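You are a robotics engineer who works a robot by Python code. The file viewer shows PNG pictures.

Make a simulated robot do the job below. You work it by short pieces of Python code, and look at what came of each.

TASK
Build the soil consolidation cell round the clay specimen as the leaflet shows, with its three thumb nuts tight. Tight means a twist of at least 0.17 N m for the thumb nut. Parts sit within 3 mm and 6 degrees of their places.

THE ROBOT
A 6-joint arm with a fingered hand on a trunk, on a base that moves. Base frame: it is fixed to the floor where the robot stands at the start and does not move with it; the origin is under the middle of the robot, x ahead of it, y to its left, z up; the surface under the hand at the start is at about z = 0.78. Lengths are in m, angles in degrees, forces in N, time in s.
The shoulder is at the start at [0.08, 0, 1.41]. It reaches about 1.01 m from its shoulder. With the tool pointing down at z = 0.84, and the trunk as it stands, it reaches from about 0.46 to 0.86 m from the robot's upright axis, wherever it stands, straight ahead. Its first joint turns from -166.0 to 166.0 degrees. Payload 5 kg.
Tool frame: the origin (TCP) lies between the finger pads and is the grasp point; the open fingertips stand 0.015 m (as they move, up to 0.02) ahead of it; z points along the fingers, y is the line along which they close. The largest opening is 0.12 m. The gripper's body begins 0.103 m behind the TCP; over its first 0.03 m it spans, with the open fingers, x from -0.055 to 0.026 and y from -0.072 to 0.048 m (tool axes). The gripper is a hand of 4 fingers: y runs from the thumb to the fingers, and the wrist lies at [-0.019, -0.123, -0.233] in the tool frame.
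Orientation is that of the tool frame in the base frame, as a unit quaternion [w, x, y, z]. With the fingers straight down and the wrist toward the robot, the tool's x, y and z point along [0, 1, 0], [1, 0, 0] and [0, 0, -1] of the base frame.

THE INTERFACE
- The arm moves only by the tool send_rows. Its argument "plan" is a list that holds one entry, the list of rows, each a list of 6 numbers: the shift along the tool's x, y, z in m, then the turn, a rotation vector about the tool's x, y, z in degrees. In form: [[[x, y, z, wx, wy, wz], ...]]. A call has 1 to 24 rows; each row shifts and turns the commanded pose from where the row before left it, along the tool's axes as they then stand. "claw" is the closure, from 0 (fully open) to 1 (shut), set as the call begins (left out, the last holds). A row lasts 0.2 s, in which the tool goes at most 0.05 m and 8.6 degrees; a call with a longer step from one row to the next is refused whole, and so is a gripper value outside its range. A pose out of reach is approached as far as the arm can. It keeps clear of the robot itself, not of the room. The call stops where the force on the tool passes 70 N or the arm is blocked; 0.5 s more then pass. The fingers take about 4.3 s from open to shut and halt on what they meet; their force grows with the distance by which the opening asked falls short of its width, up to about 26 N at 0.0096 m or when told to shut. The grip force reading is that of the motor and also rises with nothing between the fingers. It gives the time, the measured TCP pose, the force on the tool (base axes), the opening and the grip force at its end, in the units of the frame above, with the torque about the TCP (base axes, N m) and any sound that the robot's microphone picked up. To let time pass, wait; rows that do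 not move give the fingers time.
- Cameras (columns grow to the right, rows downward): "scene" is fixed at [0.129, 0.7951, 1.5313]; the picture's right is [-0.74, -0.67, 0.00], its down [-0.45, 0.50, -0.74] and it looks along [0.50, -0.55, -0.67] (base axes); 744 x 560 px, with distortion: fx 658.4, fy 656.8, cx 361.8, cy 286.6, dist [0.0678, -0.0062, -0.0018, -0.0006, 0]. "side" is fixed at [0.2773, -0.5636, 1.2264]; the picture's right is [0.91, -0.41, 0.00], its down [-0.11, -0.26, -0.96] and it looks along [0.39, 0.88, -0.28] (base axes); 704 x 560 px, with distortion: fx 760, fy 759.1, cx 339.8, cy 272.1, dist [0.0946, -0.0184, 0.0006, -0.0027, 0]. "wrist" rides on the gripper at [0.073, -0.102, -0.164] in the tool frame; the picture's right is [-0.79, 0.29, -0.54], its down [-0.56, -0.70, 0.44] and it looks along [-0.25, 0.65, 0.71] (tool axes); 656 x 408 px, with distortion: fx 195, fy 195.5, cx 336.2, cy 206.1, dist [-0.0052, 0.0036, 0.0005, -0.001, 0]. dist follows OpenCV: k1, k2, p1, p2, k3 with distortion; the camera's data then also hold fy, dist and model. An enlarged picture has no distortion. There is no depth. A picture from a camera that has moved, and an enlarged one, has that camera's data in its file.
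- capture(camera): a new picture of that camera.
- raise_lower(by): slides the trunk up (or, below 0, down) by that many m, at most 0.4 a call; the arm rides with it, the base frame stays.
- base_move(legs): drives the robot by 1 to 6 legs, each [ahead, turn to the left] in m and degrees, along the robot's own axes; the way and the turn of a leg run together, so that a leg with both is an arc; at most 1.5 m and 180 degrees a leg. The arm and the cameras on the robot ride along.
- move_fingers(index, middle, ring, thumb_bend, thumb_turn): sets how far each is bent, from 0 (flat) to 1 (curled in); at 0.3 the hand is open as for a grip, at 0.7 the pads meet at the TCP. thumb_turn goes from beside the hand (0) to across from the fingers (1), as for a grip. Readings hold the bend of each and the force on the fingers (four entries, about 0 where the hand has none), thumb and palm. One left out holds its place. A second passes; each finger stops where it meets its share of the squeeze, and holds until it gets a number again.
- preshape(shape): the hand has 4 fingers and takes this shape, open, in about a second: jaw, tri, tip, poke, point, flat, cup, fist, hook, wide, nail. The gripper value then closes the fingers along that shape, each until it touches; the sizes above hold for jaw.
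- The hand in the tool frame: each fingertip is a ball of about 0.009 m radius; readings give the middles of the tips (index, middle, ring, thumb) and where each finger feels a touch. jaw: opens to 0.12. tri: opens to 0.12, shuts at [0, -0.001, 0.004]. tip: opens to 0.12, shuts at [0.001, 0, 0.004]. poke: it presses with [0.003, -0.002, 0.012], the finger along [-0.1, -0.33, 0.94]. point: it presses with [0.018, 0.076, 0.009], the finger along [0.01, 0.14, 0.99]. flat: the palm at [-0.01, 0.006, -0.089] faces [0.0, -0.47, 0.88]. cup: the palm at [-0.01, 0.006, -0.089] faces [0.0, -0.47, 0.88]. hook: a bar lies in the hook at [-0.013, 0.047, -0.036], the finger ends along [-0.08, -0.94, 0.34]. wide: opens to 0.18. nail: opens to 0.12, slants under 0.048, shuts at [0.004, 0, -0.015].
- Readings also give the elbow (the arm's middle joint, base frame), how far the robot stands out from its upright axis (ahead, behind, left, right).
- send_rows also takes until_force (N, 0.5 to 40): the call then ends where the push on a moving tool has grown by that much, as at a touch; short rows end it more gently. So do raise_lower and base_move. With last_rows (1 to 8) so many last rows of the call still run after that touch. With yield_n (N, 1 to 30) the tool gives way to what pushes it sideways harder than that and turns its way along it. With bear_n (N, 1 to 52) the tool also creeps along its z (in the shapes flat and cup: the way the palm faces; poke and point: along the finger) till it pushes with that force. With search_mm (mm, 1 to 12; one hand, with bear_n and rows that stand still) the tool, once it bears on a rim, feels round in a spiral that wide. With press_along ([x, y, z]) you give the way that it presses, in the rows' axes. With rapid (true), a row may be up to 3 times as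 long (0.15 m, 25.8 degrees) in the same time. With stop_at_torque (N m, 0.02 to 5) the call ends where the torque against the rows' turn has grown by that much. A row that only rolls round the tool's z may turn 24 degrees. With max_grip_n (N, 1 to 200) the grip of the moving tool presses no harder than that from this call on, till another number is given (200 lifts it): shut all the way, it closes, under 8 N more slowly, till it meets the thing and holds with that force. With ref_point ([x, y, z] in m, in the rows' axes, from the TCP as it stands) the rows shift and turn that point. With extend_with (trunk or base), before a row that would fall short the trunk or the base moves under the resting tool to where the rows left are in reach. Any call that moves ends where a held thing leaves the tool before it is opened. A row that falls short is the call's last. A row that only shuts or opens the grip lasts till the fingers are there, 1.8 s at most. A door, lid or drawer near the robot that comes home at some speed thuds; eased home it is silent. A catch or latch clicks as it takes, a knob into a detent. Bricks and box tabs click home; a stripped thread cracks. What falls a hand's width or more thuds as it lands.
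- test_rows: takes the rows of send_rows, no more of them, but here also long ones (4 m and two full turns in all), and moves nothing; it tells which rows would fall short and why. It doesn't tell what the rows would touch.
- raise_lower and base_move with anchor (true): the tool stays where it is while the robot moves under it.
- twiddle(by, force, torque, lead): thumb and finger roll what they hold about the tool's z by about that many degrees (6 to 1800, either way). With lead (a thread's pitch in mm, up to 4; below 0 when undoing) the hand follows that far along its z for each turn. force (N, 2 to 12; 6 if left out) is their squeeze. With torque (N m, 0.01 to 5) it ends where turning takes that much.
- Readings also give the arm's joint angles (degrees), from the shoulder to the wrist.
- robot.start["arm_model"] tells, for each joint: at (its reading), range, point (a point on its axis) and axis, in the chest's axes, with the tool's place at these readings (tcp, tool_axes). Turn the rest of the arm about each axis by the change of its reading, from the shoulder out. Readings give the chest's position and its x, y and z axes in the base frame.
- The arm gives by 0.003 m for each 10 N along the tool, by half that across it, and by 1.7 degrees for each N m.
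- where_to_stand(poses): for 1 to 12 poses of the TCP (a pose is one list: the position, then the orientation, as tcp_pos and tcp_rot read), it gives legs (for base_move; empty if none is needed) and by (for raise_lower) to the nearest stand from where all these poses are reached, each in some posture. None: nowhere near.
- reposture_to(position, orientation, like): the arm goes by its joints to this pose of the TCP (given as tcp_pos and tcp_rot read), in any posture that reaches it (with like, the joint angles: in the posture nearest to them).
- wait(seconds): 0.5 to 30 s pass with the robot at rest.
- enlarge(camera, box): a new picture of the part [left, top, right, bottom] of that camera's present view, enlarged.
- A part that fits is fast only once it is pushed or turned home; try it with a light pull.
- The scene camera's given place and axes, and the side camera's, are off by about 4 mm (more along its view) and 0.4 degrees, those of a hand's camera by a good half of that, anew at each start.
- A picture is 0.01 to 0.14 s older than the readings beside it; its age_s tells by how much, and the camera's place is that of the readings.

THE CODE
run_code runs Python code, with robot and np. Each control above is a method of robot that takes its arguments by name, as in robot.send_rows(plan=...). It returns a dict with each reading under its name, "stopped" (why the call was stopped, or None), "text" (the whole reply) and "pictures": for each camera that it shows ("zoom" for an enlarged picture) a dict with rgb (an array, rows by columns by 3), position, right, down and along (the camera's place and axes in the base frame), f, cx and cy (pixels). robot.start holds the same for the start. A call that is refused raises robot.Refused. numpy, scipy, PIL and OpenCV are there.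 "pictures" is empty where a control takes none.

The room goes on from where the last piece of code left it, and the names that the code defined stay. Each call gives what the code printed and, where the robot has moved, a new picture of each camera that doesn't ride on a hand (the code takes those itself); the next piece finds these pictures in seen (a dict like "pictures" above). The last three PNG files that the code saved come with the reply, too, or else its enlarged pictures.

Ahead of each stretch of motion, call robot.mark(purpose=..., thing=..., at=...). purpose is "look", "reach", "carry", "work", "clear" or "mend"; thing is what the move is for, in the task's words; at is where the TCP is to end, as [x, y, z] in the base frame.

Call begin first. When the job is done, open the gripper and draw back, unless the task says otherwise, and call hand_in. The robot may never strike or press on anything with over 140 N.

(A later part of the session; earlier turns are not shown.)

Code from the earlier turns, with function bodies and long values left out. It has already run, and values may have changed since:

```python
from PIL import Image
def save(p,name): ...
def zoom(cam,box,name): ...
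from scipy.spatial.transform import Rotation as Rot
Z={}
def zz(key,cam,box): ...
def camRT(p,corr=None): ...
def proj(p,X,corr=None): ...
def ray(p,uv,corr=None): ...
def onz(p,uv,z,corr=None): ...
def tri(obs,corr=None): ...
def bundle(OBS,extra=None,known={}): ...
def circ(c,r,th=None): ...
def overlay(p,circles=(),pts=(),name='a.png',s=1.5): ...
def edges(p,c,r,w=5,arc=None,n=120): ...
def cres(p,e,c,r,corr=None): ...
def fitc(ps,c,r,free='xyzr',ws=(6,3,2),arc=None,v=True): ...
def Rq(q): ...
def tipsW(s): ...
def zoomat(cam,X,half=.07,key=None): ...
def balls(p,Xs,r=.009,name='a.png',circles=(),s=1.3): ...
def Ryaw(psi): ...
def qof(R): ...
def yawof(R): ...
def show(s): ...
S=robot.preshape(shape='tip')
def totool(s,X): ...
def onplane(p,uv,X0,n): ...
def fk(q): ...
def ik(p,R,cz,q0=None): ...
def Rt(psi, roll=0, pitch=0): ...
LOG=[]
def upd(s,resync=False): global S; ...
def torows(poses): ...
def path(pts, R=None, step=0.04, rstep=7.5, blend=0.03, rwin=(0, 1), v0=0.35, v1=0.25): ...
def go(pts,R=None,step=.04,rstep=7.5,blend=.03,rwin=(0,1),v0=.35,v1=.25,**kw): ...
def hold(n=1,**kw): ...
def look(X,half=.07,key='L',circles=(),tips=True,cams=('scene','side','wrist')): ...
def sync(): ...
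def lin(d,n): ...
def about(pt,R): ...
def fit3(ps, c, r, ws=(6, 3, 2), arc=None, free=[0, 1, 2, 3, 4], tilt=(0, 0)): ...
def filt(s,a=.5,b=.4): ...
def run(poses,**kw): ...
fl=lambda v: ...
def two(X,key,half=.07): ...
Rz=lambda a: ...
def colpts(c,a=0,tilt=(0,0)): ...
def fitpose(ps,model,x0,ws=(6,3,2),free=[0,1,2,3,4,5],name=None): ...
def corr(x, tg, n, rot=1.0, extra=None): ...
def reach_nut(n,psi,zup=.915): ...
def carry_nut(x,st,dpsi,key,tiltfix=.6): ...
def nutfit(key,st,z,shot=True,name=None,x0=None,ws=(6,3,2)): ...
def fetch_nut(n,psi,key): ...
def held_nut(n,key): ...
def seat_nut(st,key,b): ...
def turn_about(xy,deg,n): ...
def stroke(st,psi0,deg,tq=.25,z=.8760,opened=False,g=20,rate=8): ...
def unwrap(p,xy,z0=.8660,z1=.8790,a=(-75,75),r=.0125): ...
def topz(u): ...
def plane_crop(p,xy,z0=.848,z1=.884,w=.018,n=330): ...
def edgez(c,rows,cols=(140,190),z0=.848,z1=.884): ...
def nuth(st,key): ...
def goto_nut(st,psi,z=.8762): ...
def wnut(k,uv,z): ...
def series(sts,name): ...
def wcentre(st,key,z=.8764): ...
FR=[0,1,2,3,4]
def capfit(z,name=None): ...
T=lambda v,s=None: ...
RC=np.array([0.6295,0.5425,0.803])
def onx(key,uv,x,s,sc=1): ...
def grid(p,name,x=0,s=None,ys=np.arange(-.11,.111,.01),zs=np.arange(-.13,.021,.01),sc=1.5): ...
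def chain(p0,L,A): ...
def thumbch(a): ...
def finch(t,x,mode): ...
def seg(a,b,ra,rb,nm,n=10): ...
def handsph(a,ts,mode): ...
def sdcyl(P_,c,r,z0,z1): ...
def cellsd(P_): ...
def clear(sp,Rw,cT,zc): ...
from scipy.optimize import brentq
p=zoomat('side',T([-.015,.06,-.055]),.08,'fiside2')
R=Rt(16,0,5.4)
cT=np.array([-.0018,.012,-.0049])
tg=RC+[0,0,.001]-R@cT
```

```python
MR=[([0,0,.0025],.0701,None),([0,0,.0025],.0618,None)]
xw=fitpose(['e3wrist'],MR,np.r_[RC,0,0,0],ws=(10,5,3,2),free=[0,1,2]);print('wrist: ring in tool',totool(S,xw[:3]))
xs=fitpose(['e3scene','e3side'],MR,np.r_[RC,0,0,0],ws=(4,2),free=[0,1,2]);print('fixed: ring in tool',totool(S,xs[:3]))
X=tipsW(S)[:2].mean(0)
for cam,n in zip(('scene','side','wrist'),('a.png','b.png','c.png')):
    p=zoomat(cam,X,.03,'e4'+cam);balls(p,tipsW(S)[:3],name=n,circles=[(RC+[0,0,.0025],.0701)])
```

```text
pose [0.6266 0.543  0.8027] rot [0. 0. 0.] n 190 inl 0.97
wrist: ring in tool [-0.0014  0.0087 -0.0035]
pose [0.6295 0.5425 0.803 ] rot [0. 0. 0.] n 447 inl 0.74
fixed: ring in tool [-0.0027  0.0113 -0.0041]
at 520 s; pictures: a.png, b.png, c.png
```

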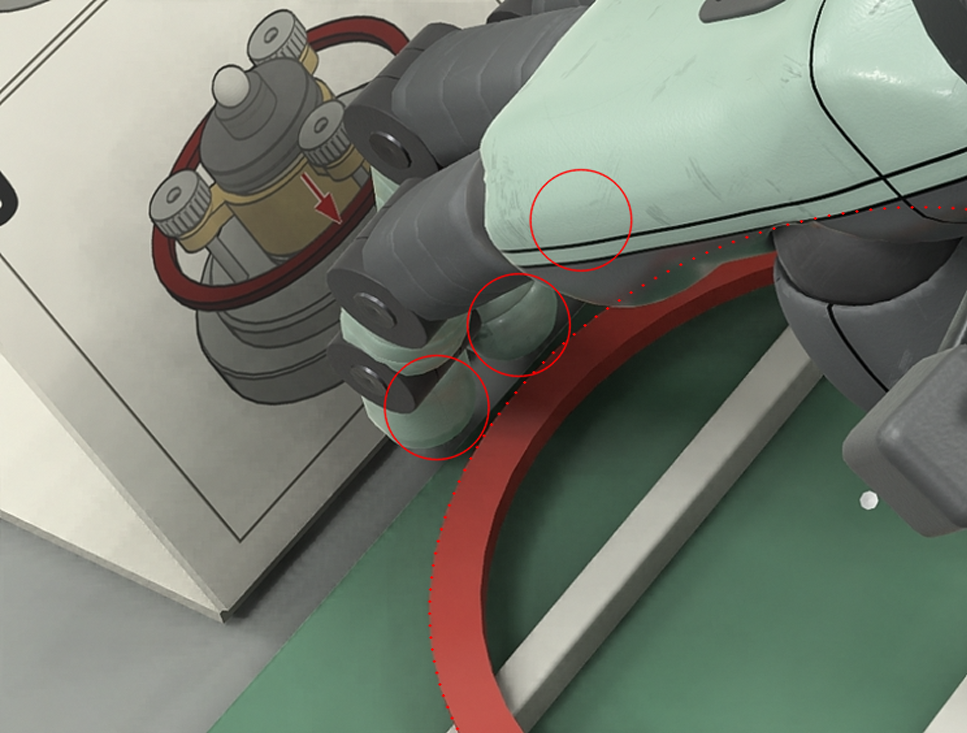

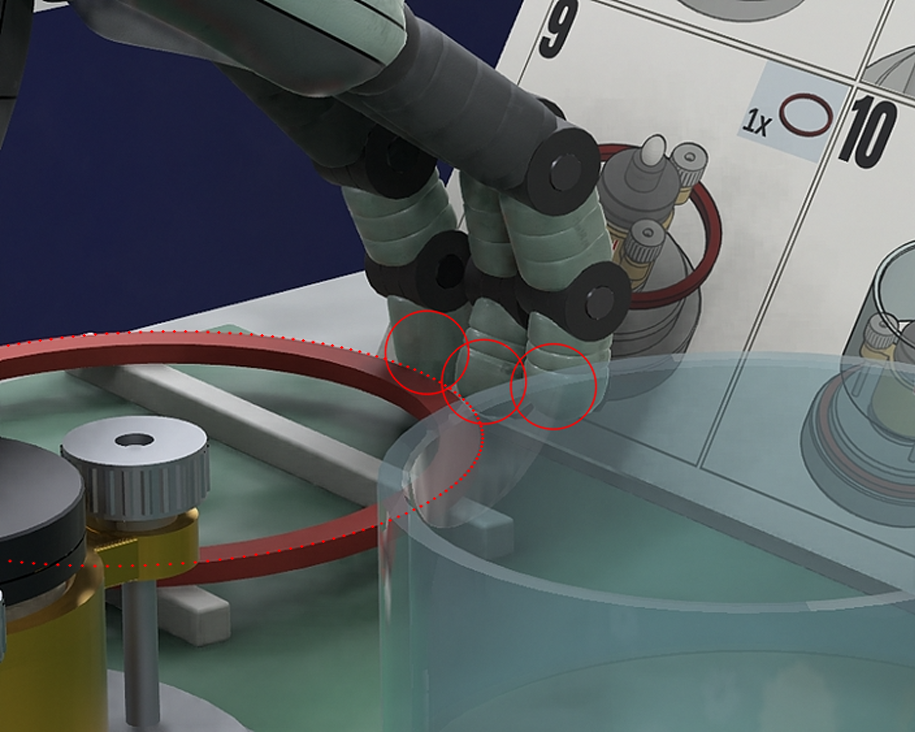

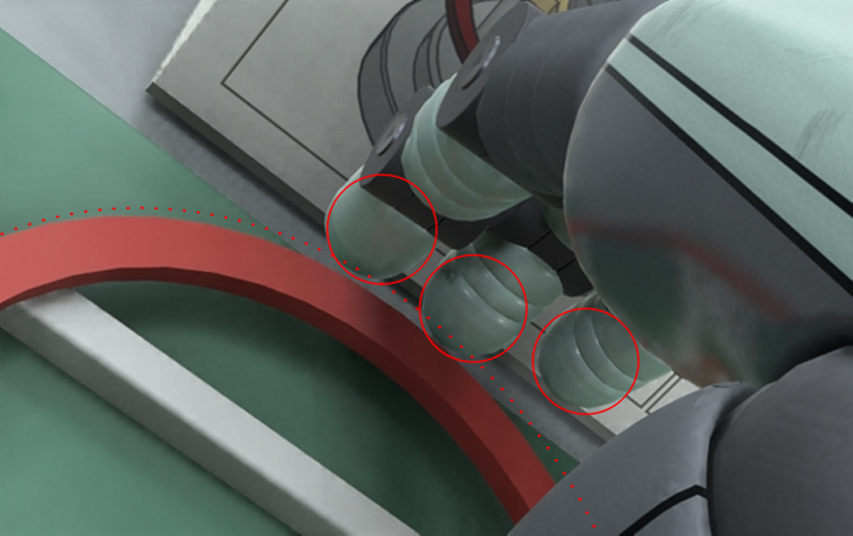

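```python
u16=np.array([np.cos(np.radians(16)),np.sin(np.radians(16)),0])
run(lin(-u16*.0035+[0,0,-.0005],2))
upd(robot.move_fingers(thumb_bend=.33))
print(tipsW(S))
ps=look(RC+[0,0,.015],.11,'e5')
xw=fitpose(['e5wrist'],MR,np.r_[RC,0,0,0],ws=(10,5,3,2),free=[0,1,2]);print('wrist: ring in tool',totool(S,xw[:3]))
xs=fitpose(['e5scene','e5side'],MR,np.r_[RC,0,0,0],ws=(8,4,2),free=FR);print('fixed: ring in tool',totool(S,xs[:3]))
```

```text
t 521.1 stop None | tcp [0.6147, 0.5398, 0.7994] yaw 16.4 z [-0.0823 -0.0232 -0.9963] F [0.3, 0.6, -0.2] T [0.0, -0.01, 0.04] open 0.1648 grip 0.1 ff [0.1, 0.0, 0.0, 0.1, 0.0, 0.0]
    joints allow a turn about the tool's z of: [20.0, -60.0]
    tips [0.0072, 0.0921, -0.0124] [-0.0003, -0.093, -0.0117] err mm [ 0.7 -0.5 -0.2] deg [ 0.12 -0.34  0.21]
t 522.4 stop None | tcp [0.6149, 0.54, 0.7998] yaw 16.4 z [-0.0851 -0.0236 -0.9961] F [0.2, -0.2, 0.1] T [0.0, -0.01, -0.01] open 0.151 grip 0.0 ff [0.0, 0.1, 0.0, 0.0, 0.0, 0.0]
    mean force: [0.14, 0.22, -0.02]
    tips [0.0072, 0.0921, -0.0124] [-0.0034, -0.0728, -0.0005] err mm [ 0.6 -0.1  0.3] deg [ 0.05 -0.04  0.13]
[[0.702  0.573  0.804 ]
 [0.7071 0.5527 0.8032]
 [0.7151 0.5328 0.8074]
 [0.5463 0.5163 0.8067]]
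pose [0.6256 0.5412 0.8027] rot [0. 0. 0.] n 188 inl 0.96
wrist: ring in tool [-0.0019  0.0103 -0.0038]
pose [0.6293 0.5426 0.8031] rot [0.11 0.18 0.  ] n 462 inl 0.77
fixed: ring in tool [-0.0016  0.0142 -0.0045]
at 522 s; pictures: scene, side, a.png, b.png, c.png
```

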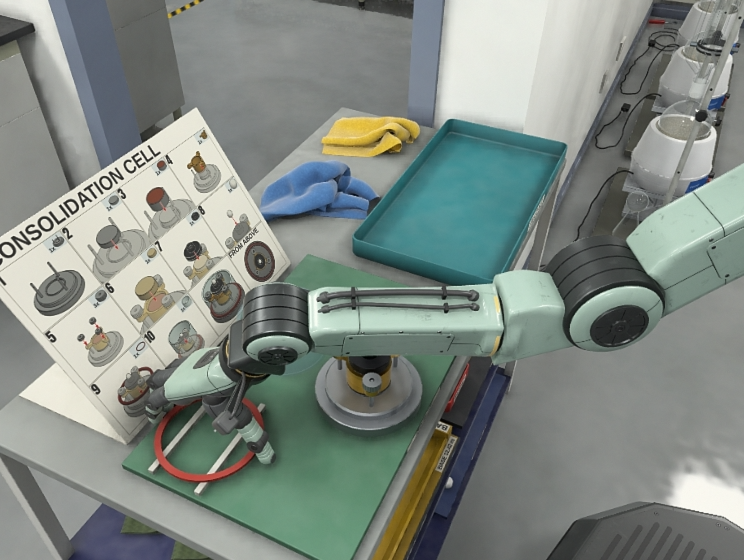

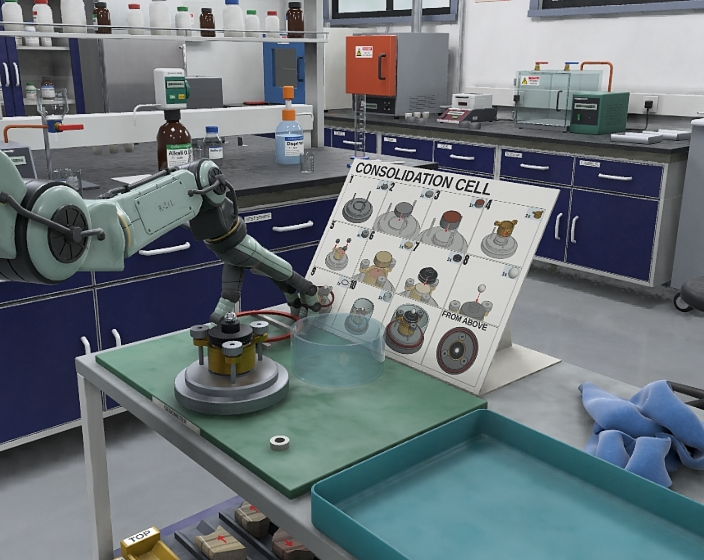

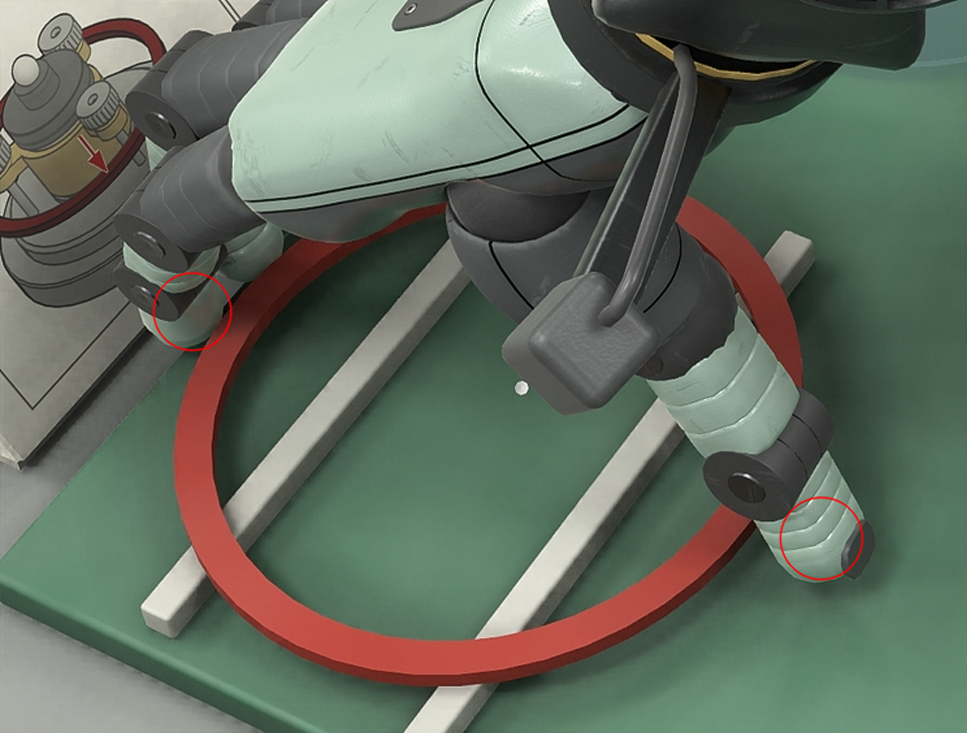

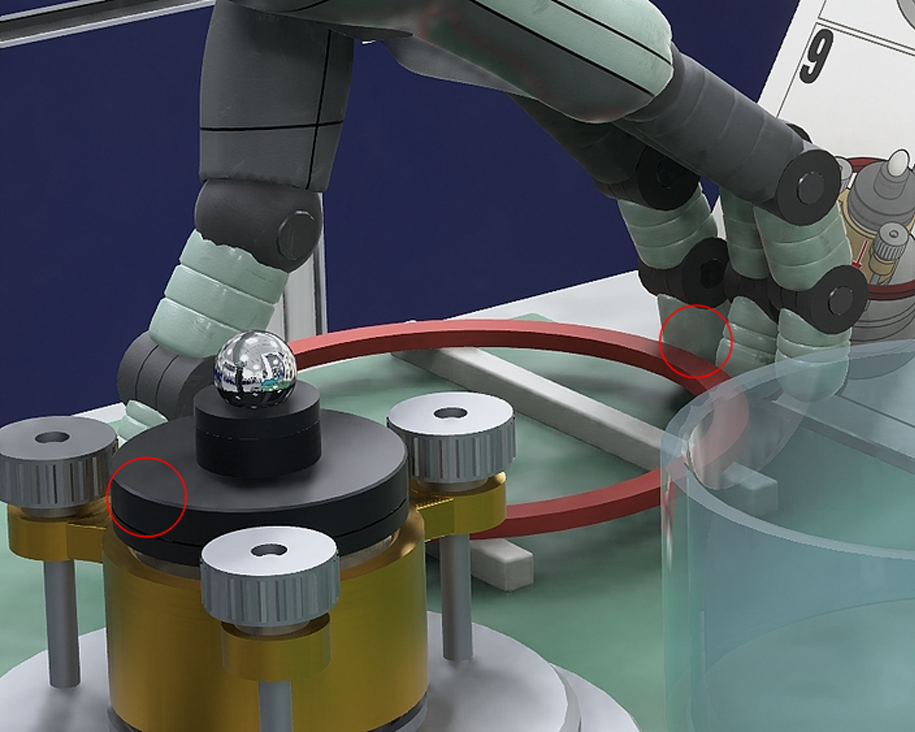

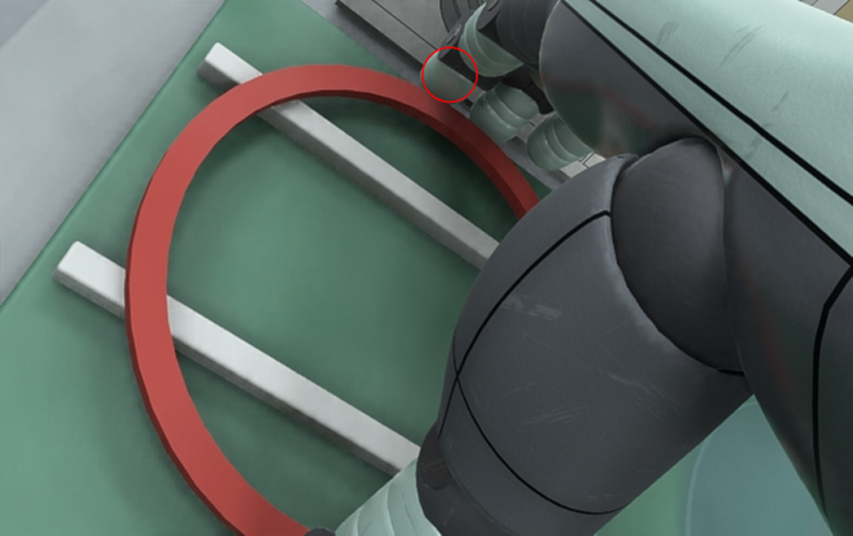

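```python
print(S['bend'])
upd(robot.move_fingers(thumb_bend=.41))
print(tipsW(S),S['bend'],S['fingertips'])
ps=look(RC+[0,0,.015],.11,'e5')
xw=fitpose(['e5wrist'],MR,np.r_[RC,0,0,0],ws=(10,5,3,2),free=[0,1,2]);print('wrist: ring in tool',totool(S,xw[:3]))
xs=fitpose(['e5scene','e5side'],MR,np.r_[RC,0,0,0],ws=(8,4,2),free=FR);print('fixed: ring in tool',totool(S,xs[:3]))
```

```text
[0.19, 0.2, 0.17, 0.11, 1.0]
t 523.5 stop None | tcp [0.6149, 0.54, 0.7997] yaw 16.4 z [-0.0851 -0.0236 -0.9961] F [-0.6, 0.4, 0.2] T [0.01, -0.05, -0.03] open 0.1527 grip 0.0 ff [0.0, 0.0, 0.0, 0.0, 0.1, 0.0]
    mean force: [0.25, 0.13, -0.2]
    tips [0.0072, 0.0921, -0.0124] [-0.0109, -0.0742, -0.0022] err mm [ 0.6 -0.1  0.2] deg [ 0.05 -0.04  0.13]
[[0.702  0.573  0.8039]
 [0.7071 0.5527 0.8031]
 [0.7151 0.5328 0.8073]
 [0.5472 0.5088 0.8084]] [0.19, 0.2, 0.17, 0.12, 1.0] [[0.0072, 0.0921, -0.0124], [-0.0138, 0.0914, -0.0115], [-0.0351, 0.0931, -0.0159], [-0.0109, -0.0742, -0.0022]]
pose [0.6255 0.5412 0.8027] rot [0. 0. 0.] n 188 inl 0.99
wrist: ring in tool [-0.0019  0.0102 -0.0039]
pose [0.6293 0.5426 0.8031] rot [0.09 0.18 0.  ] n 464 inl 0.75
fixed: ring in tool [-0.0016  0.0142 -0.0047]
at 524 s; pictures: scene, side, a.png, b.png, c.png
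```

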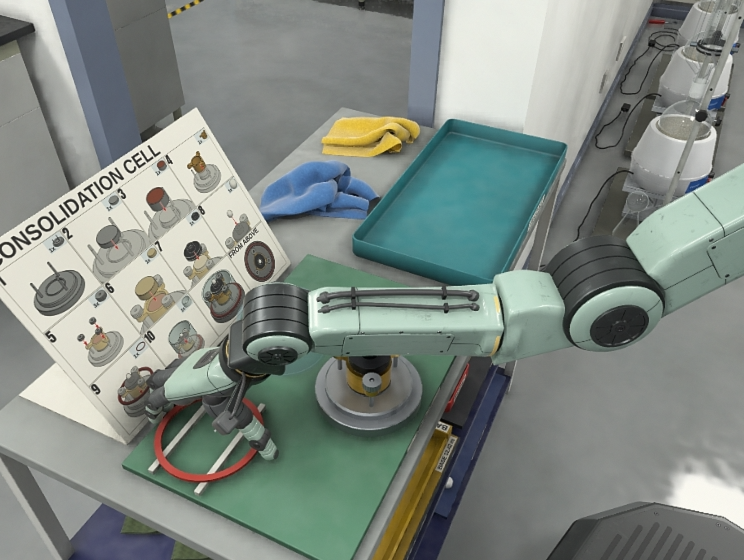

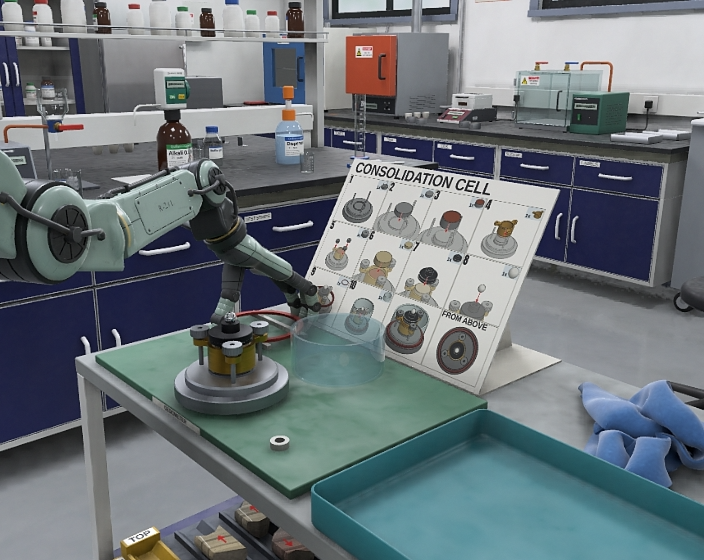

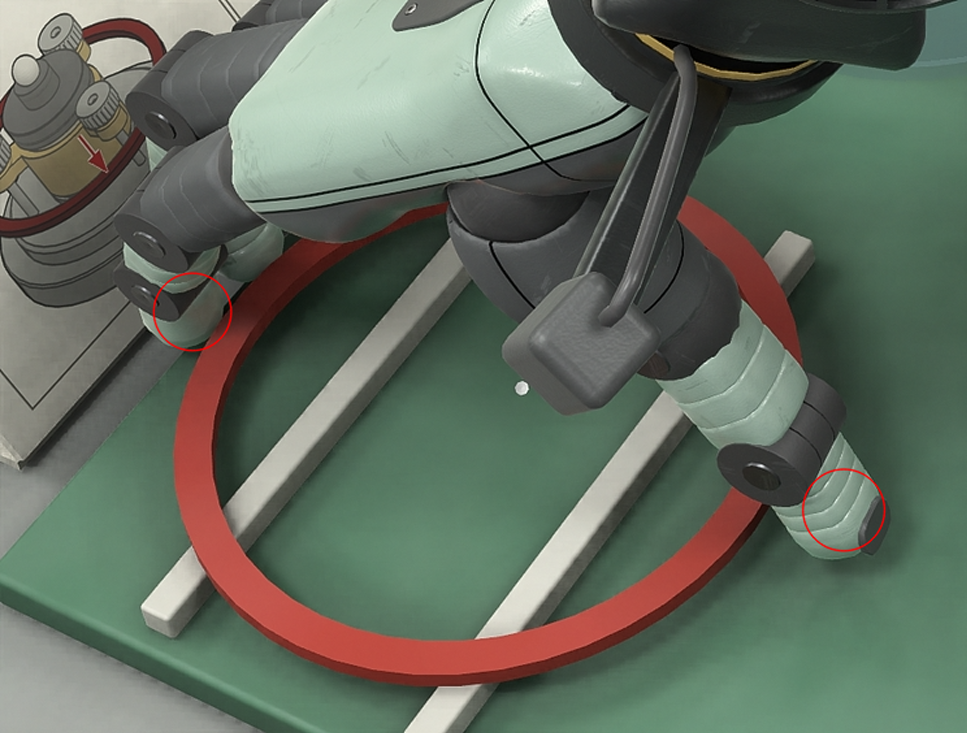

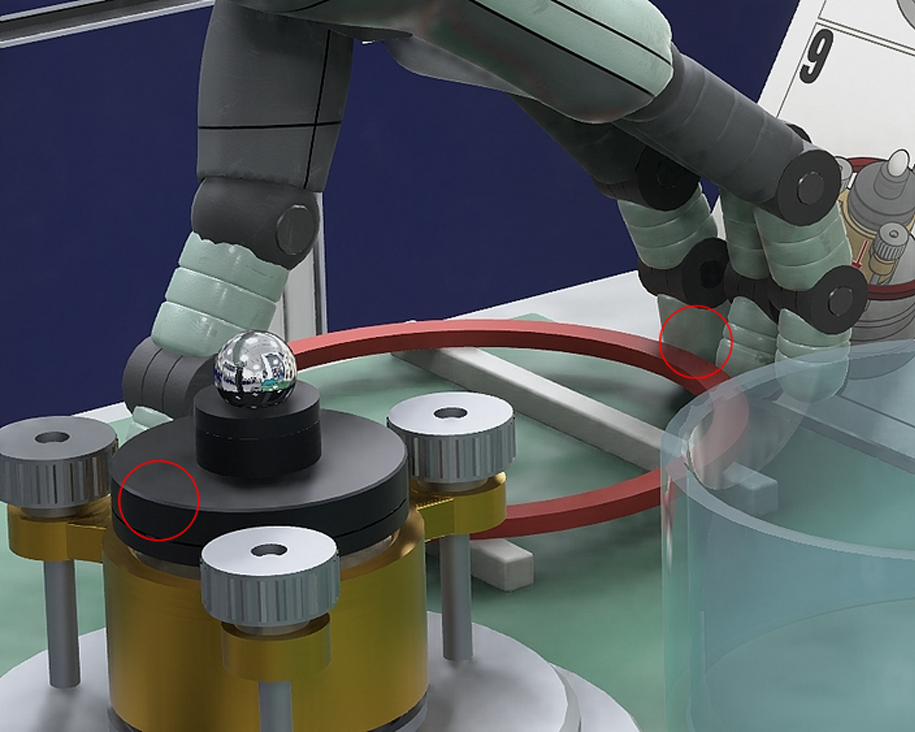

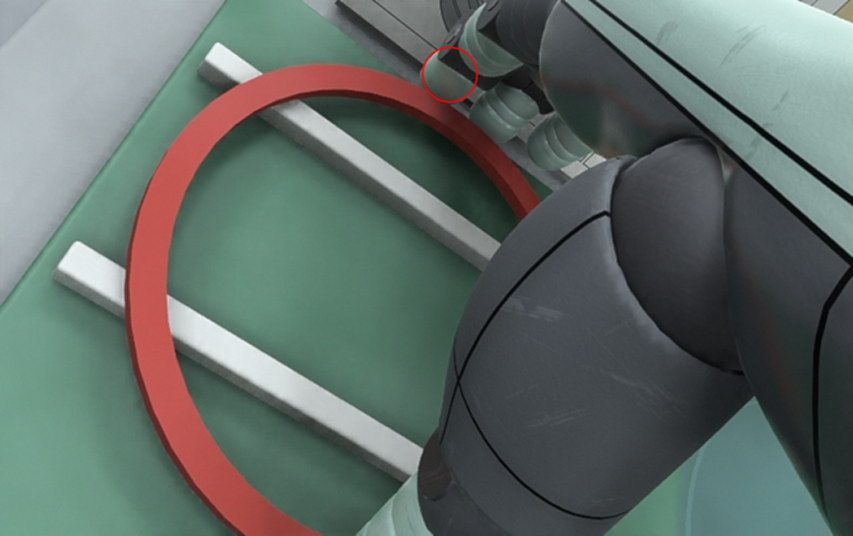

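```python
s=robot.capture(camera='wrist');print(s['text'])
print(LOG[-2]['text']);print(LOG[-1]['text'])
seen_={}
for l in LOG:
    if 'fingertips' in l and max(l['finger forces'])<.3: seen_[(l['shape'],l['bend'][3])]=(l['fingertips'][3],l['bend'][4],l['opening'])
for k in sorted(seen_): print(k,seen_[k])
X=tipsW(S)[3]
for cam,n in zip(('scene','wrist'),('a.png','b.png')):
    p=zoomat(cam,X+[0,0,.015],.04,'e6'+cam);balls(p,[X],name=n)
```

```text
taken
clock: 522.4
tcp_pos: [0.6149, 0.54, 0.7998]
tcp_rot: [-0.027, 0.599, 0.8, -0.035]
wrist_force: [0.2, -0.2, 0.1]
mean force: [0.14, 0.22, -0.02]
ft_torque: [0.0, -0.01, -0.01]
opening: 0.151
gripper_force: 0.0
shape: fingers
bend: [0.19, 0.2, 0.17, 0.11, 1.0]
finger forces: [0.0, 0.1, 0.0, 0.0, 0.0, 0.0]
fingertips: [[0.0072, 0.0921, -0.0124], [-0.0138, 0.0914, -0.0115], [-0.0351, 0.0931, -0.0159], [-0.0034, -0.0728, -0.0005]]
joint angles: [-48.1, 46.0, 0.0, 48.3, -17.5, -67.3, 34.8]
elbow: [0.293, 0.2356, 1.0597]
trunk travel left (down, up): [-0.59, 0.25]
robot x, y, heading: [-0.0024, 0.0034, 0.1]
stands out: [0.731, 0.296, 0.6, 0.338]
chest position: [0.0007, 0.0002, 1.3098]
chest axes: [[1.0, 0.0, -0.0001], [0.0, 1.0, -0.0002], [0.0001, 0.0002, 1.0]]
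clock: 523.5
tcp_pos: [0.6149, 0.54, 0.7997]
tcp_rot: [-0.027, 0.599, 0.8, -0.035]
wrist_force: [-0.6, 0.4, 0.2]
mean force: [0.25, 0.13, -0.2]
ft_torque: [0.01, -0.05, -0.03]
opening: 0.1527
gripper_force: 0.0
shape: fingers
bend: [0.19, 0.2, 0.17, 0.12, 1.0]
finger forces: [0.0, 0.0, 0.0, 0.0, 0.1, 0.0]
fingertips: [[0.0072, 0.0921, -0.0124], [-0.0138, 0.0914, -0.0115], [-0.0351, 0.0931, -0.0159], [-0.0109, -0.0742, -0.0022]]
joint angles: [-48.1, 46.0, 0.0, 48.3, -17.5, -67.3, 34.8]
elbow: [0.293, 0.2356, 1.0597]
trunk travel left (down, up): [-0.59, 0.25]
robot x, y, heading: [-0.0024, 0.0034, 0.1]
stands out: [0.731, 0.296, 0.6, 0.338]
chest position: [0.0007, 0.0002, 1.3098]
chest axes: [[1.0, 0.0, -0.0001], [0.0, 1.0, -0.0002], [0.0001, 0.0002, 1.0]]
('fingers', 0.11) ([-0.0034, -0.0728, -0.0005], 1.0, 0.151)
('fingers', 0.12) ([-0.0109, -0.0742, -0.0022], 1.0, 0.1527)
('tip', 0.3) ([-0.0011, -0.0702, 0.0018], 0.97, 0.1158)
('tip', 0.33) ([0.0001, -0.0701, 0.0019], 0.97, 0.1157)
('tip', 0.45) ([-0.0002, -0.0479, 0.0042], 1.0, 0.075)
('tip', 0.46) ([-0.0002, -0.0473, 0.0042], 1.0, 0.0733)
('tip', 0.47) ([0.0002, -0.0445, 0.0036], 1.0, 0.0677)
('tip', 0.48) ([0.0, -0.0441, 0.003], 1.0, 0.0666)
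('tip', 0.5) ([0.0001, -0.0401, 0.0034], 1.0, 0.0591)
('tip', 0.52) ([0.0, -0.0441, 0.003], 1.0, 0.0635)
('tip', 0.57) ([0.0002, -0.0284, 0.0029], 1.0, 0.0386)
('tip', 0.58) ([0.0004, -0.0276, 0.0035], 1.0, 0.035)
('tip', 0.59) ([-0.0001, -0.0254, 0.0033], 1.0, 0.032)
('tip', 0.6) ([0.0002, -0.024, 0.0027], 1.0, 0.0309)
('tip', 0.63) ([-0.0077, -0.0241, 0.0029], 1.0, 0.0266)
('tip', 0.64) ([-0.0073, -0.0241, 0.0036], 1.0, 0.0224)
('tip', 0.65) ([-0.0058, -0.0228, 0.0035], 1.0, 0.0216)
('wide', 0.0) ([-0.0003, -0.093, -0.0117], 1.0, 0.1648)
at 524 s; pictures: a.png, b.png
```

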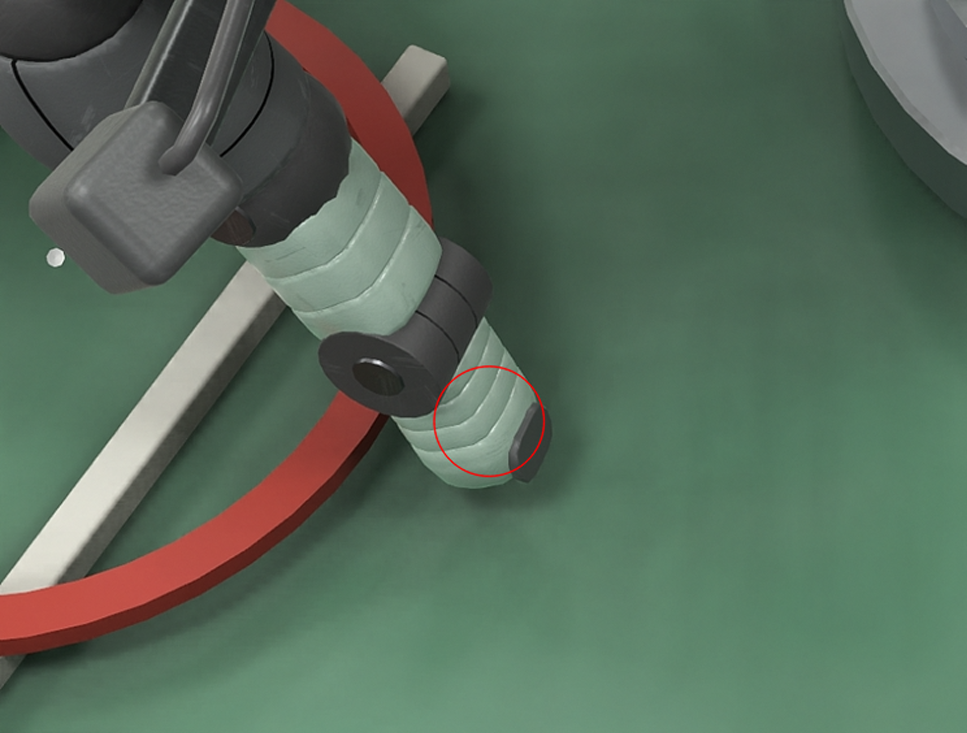

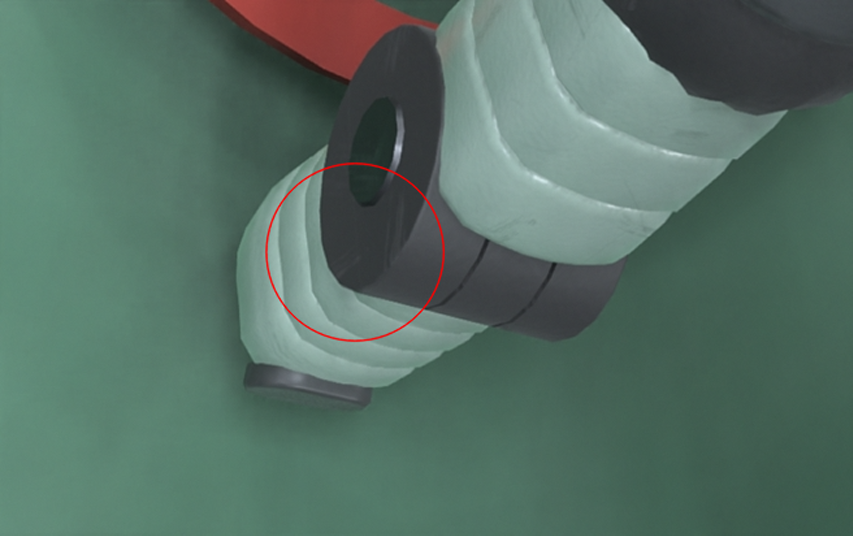

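```python
dW=xs[:3]-xw[:3];print(dW)
q=dict(Z['e6wrist']);q['position']=np.array(q['position'])+dW;Z['e6w2']=q
for nm,a,b in [('IP',(378,377),(377,150)),('nail +x',(515,462),(247,378)),('nail -x',(545,412),(368,398)),('nail tip',(532,472),(305,402))]:
    X,e=tri([('e6scene',np.array(a)/1.3),('e6w2',np.array(b)/1.3)]);print(nm,X,e,totool(S,X-dW))
for key,uv in [('e5side',(297,231))]: print('MCP',onx(key,uv,-.0155,S,1.3))
import os;print(os.getcwd())
print([k for k in robot.start.keys()])
print(robot.start['text'][:1500])
```

```text
[0.0038 0.0014 0.0004]
IP [0.5529 0.5243 0.8319] [np.float64(0.13), np.float64(0.13)] [ 0.0022 -0.0704 -0.0256]
nail +x [0.5364 0.5129 0.8111] [np.float64(0.66), np.float64(0.66)] [-0.0042 -0.0876 -0.0033]
nail -x [0.5429 0.5002 0.8067] [np.float64(0.48), np.float64(0.48)] [-0.0182 -0.0845  0.0009]
nail tip [0.5389 0.5059 0.8029] [np.float64(2.35), np.float64(2.35)] [-0.0116 -0.0864  0.0049]
MCP [-15.5    -42.7021 -62.7725]
/workdir/runs/start0
['stopped', 'text', 'clock', 'tcp_pos', 'tcp_rot', 'wrist_force', 'ft_torque', 'opening', 'gripper_force', 'shape', 'bend', 'finger forces', 'fingertips', 'joint angles', 'elbow', 'trunk travel left (down, up)', 'robot x, y, heading', 'stands out', 'chest position', 'chest axes', 'pictures', 'arm_model']
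clock: 0.0
tcp_pos: [0.7118, -0.0581, 1.0644]
tcp_rot: [0.0, 0.707, 0.708, 0.0]
wrist_force: [0.7, 0.5, -0.3]
ft_torque: [0.01, -0.01, -0.01]
opening: 0.1195
gripper_force: 0.0
shape: jaw
bend: [0.3, 0.3, 0.3, 0.3, 0.97]
finger forces: [0.0, 0.0, 0.1, 0.0, 0.0, 0.1]
fingertips: [[0.0076, 0.068, 0.0044], [-0.0143, 0.0693, 0.0051], [-0.0356, 0.0691, -0.0001], [-0.0002, -0.069, 0.0024]]
joint angles: [8.6, 31.8, 0.0, 103.2, 5.2, -98.3, -6.2]
elbow: [0.3242, -0.039, 1.0848]
trunk travel left (down, up): [-0.69, 0.15]
robot x, y, heading: [-0.0024, 0.0034, 0.1]
stands out: [0.804, 0.296, 0.338, 0.338]
chest position: [0.0012, 0.0007, 1.4102]
chest axes: [[1.0, 0.0, -0.0001], [0.0, 1.0, 0.0], [0.0001, 0.0, 1.0]]
at 524 s; pictures: none, as the robot has not moved
```

```python
def ringlook(key,c=None,half=.11,ws=(8,4,2)):
    global xw,xs
    c=RC if c is None else np.array(c)
    look(c+[0,0,.015],half,key)
    xs=fitpose([key+'scene',key+'side'],MR,np.r_[c,0,0,0],ws=ws,free=FR);print('fixed: ring in tool',totool(S,xs[:3]))
    xw=fitpose([key+'wrist'],MR,xs-np.r_[.003,.0005,0,0,0,0],ws=(12,6,3,2),free=FR);print('wrist: ring in tool',totool(S,xw[:3]),'normal in tool',np.degrees(Rq(S['tcp_rot']).T@Rot.from_rotvec(xw[3:]).apply([0,0,1]))[:2])
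upd(robot.move_fingers(thumb_bend=.38,thumb_turn=.97))
print(tipsW(S),S['bend'],S['fingertips'])
ringlook('e7')
```

```text
t 524.8 stop None | tcp [0.6149, 0.54, 0.7997] yaw 16.4 z [-0.0851 -0.0236 -0.9961] F [0.0, -0.3, -0.3] T [0.0, -0.01, -0.02] open 0.1537 grip 0.0 ff [0.1, 0.1, 0.1, 0.1, 0.0, 0.0]
    mean force: [-0.04, 0.08, -0.05]
    tips [0.0072, 0.0921, -0.0124] [-0.0089, -0.0754, -0.0007] err mm [ 0.6 -0.1  0.2] deg [ 0.05 -0.04  0.13]
[[0.702  0.573  0.8039]
 [0.7071 0.5527 0.8031]
 [0.7151 0.5328 0.8073]
 [0.5454 0.5103 0.807 ]] [0.19, 0.2, 0.17, 0.14, 1.0] [[0.0072, 0.0921, -0.0124], [-0.0138, 0.0914, -0.0115], [-0.0351, 0.0931, -0.0159], [-0.0089, -0.0754, -0.0007]]
pose [0.6293 0.5426 0.8031] rot [0.11 0.19 0.  ] n 468 inl 0.76
fixed: ring in tool [-0.0016  0.0142 -0.0046]
pose [0.6257 0.5412 0.8024] rot [ 0.17 -0.13  0.  ] n 187 inl 0.98
wrist: ring in tool [-0.0019  0.0104 -0.0036] normal in tool [-0.0519 -5.2284]
at 525 s; pictures: scene, side, a.png, b.png, c.png
```

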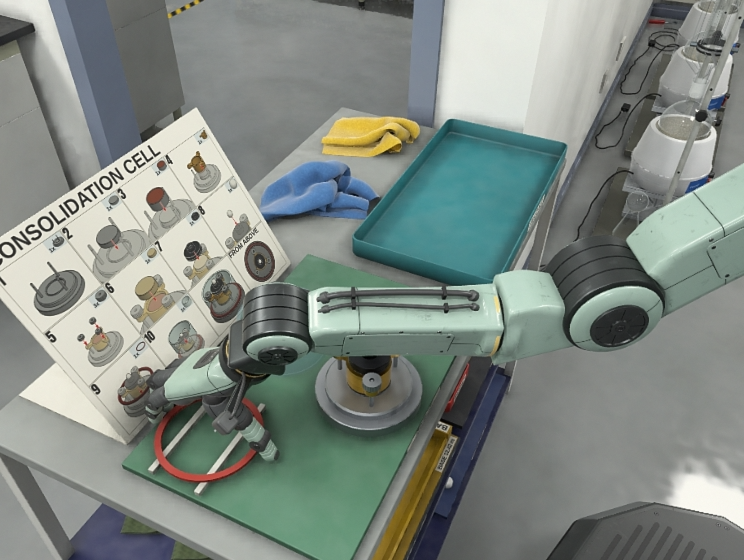

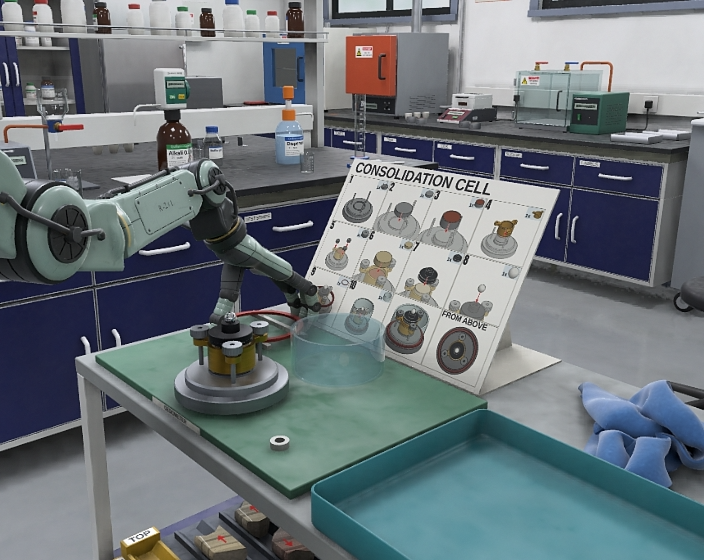

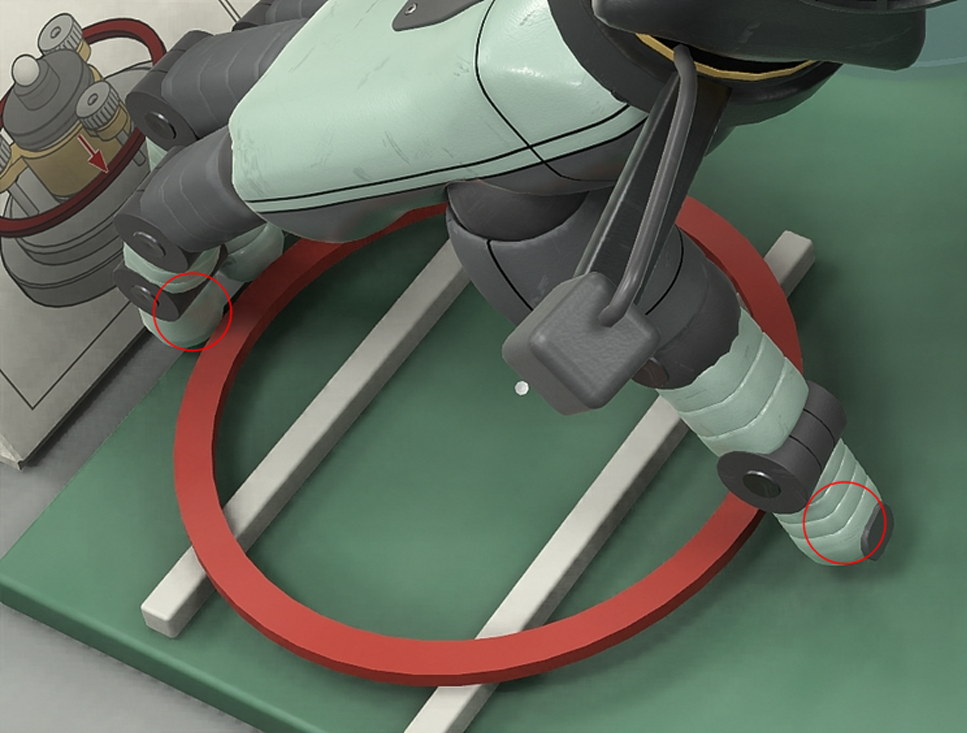

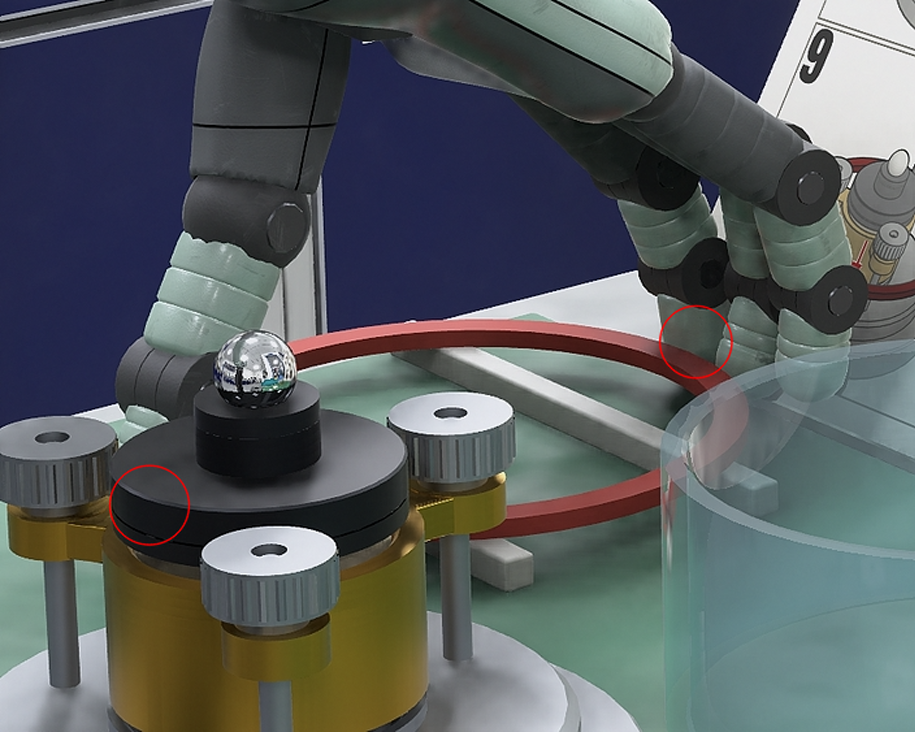

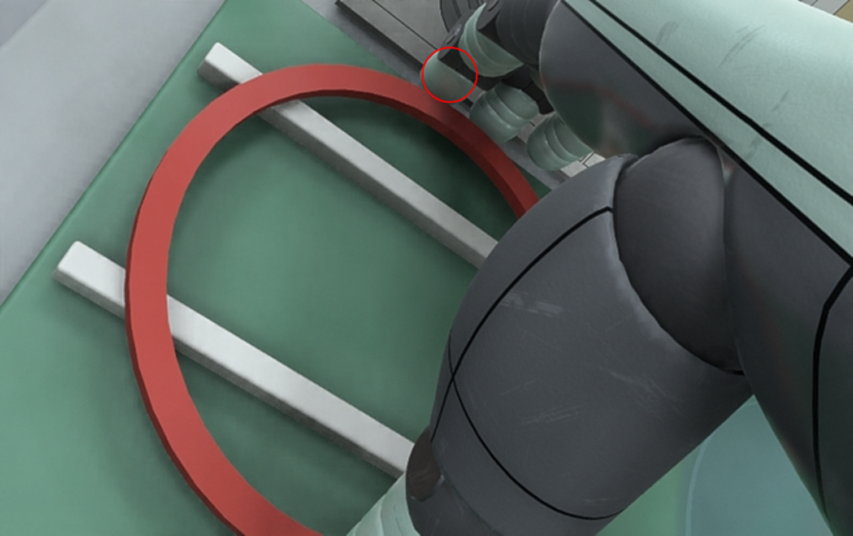

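```python
for cam,n in zip(('scene','side'),('a.png','b.png')):
    p=dict(robot.start['pictures'][cam]);p['cam']=cam
    grid(p,'tmp.png',s=robot.start,sc=5)
    u=proj(p,T([0,0,-.06],robot.start))[0]*5;print(u/5)
    Image.open('tmp.png').crop((int(u[0]-600),int(u[1]-450),int(u[0]+600),int(u[1]+450))).save(n)
p=zoomat('side',T([0,-.04,-.05]),.08,'thside3');grid(p,'c.png')
os.remove('tmp.png')
```

```text
[455.5352  43.7333]
[567.3674 179.2413]
at 525 s; pictures: a.png, b.png, c.png
```

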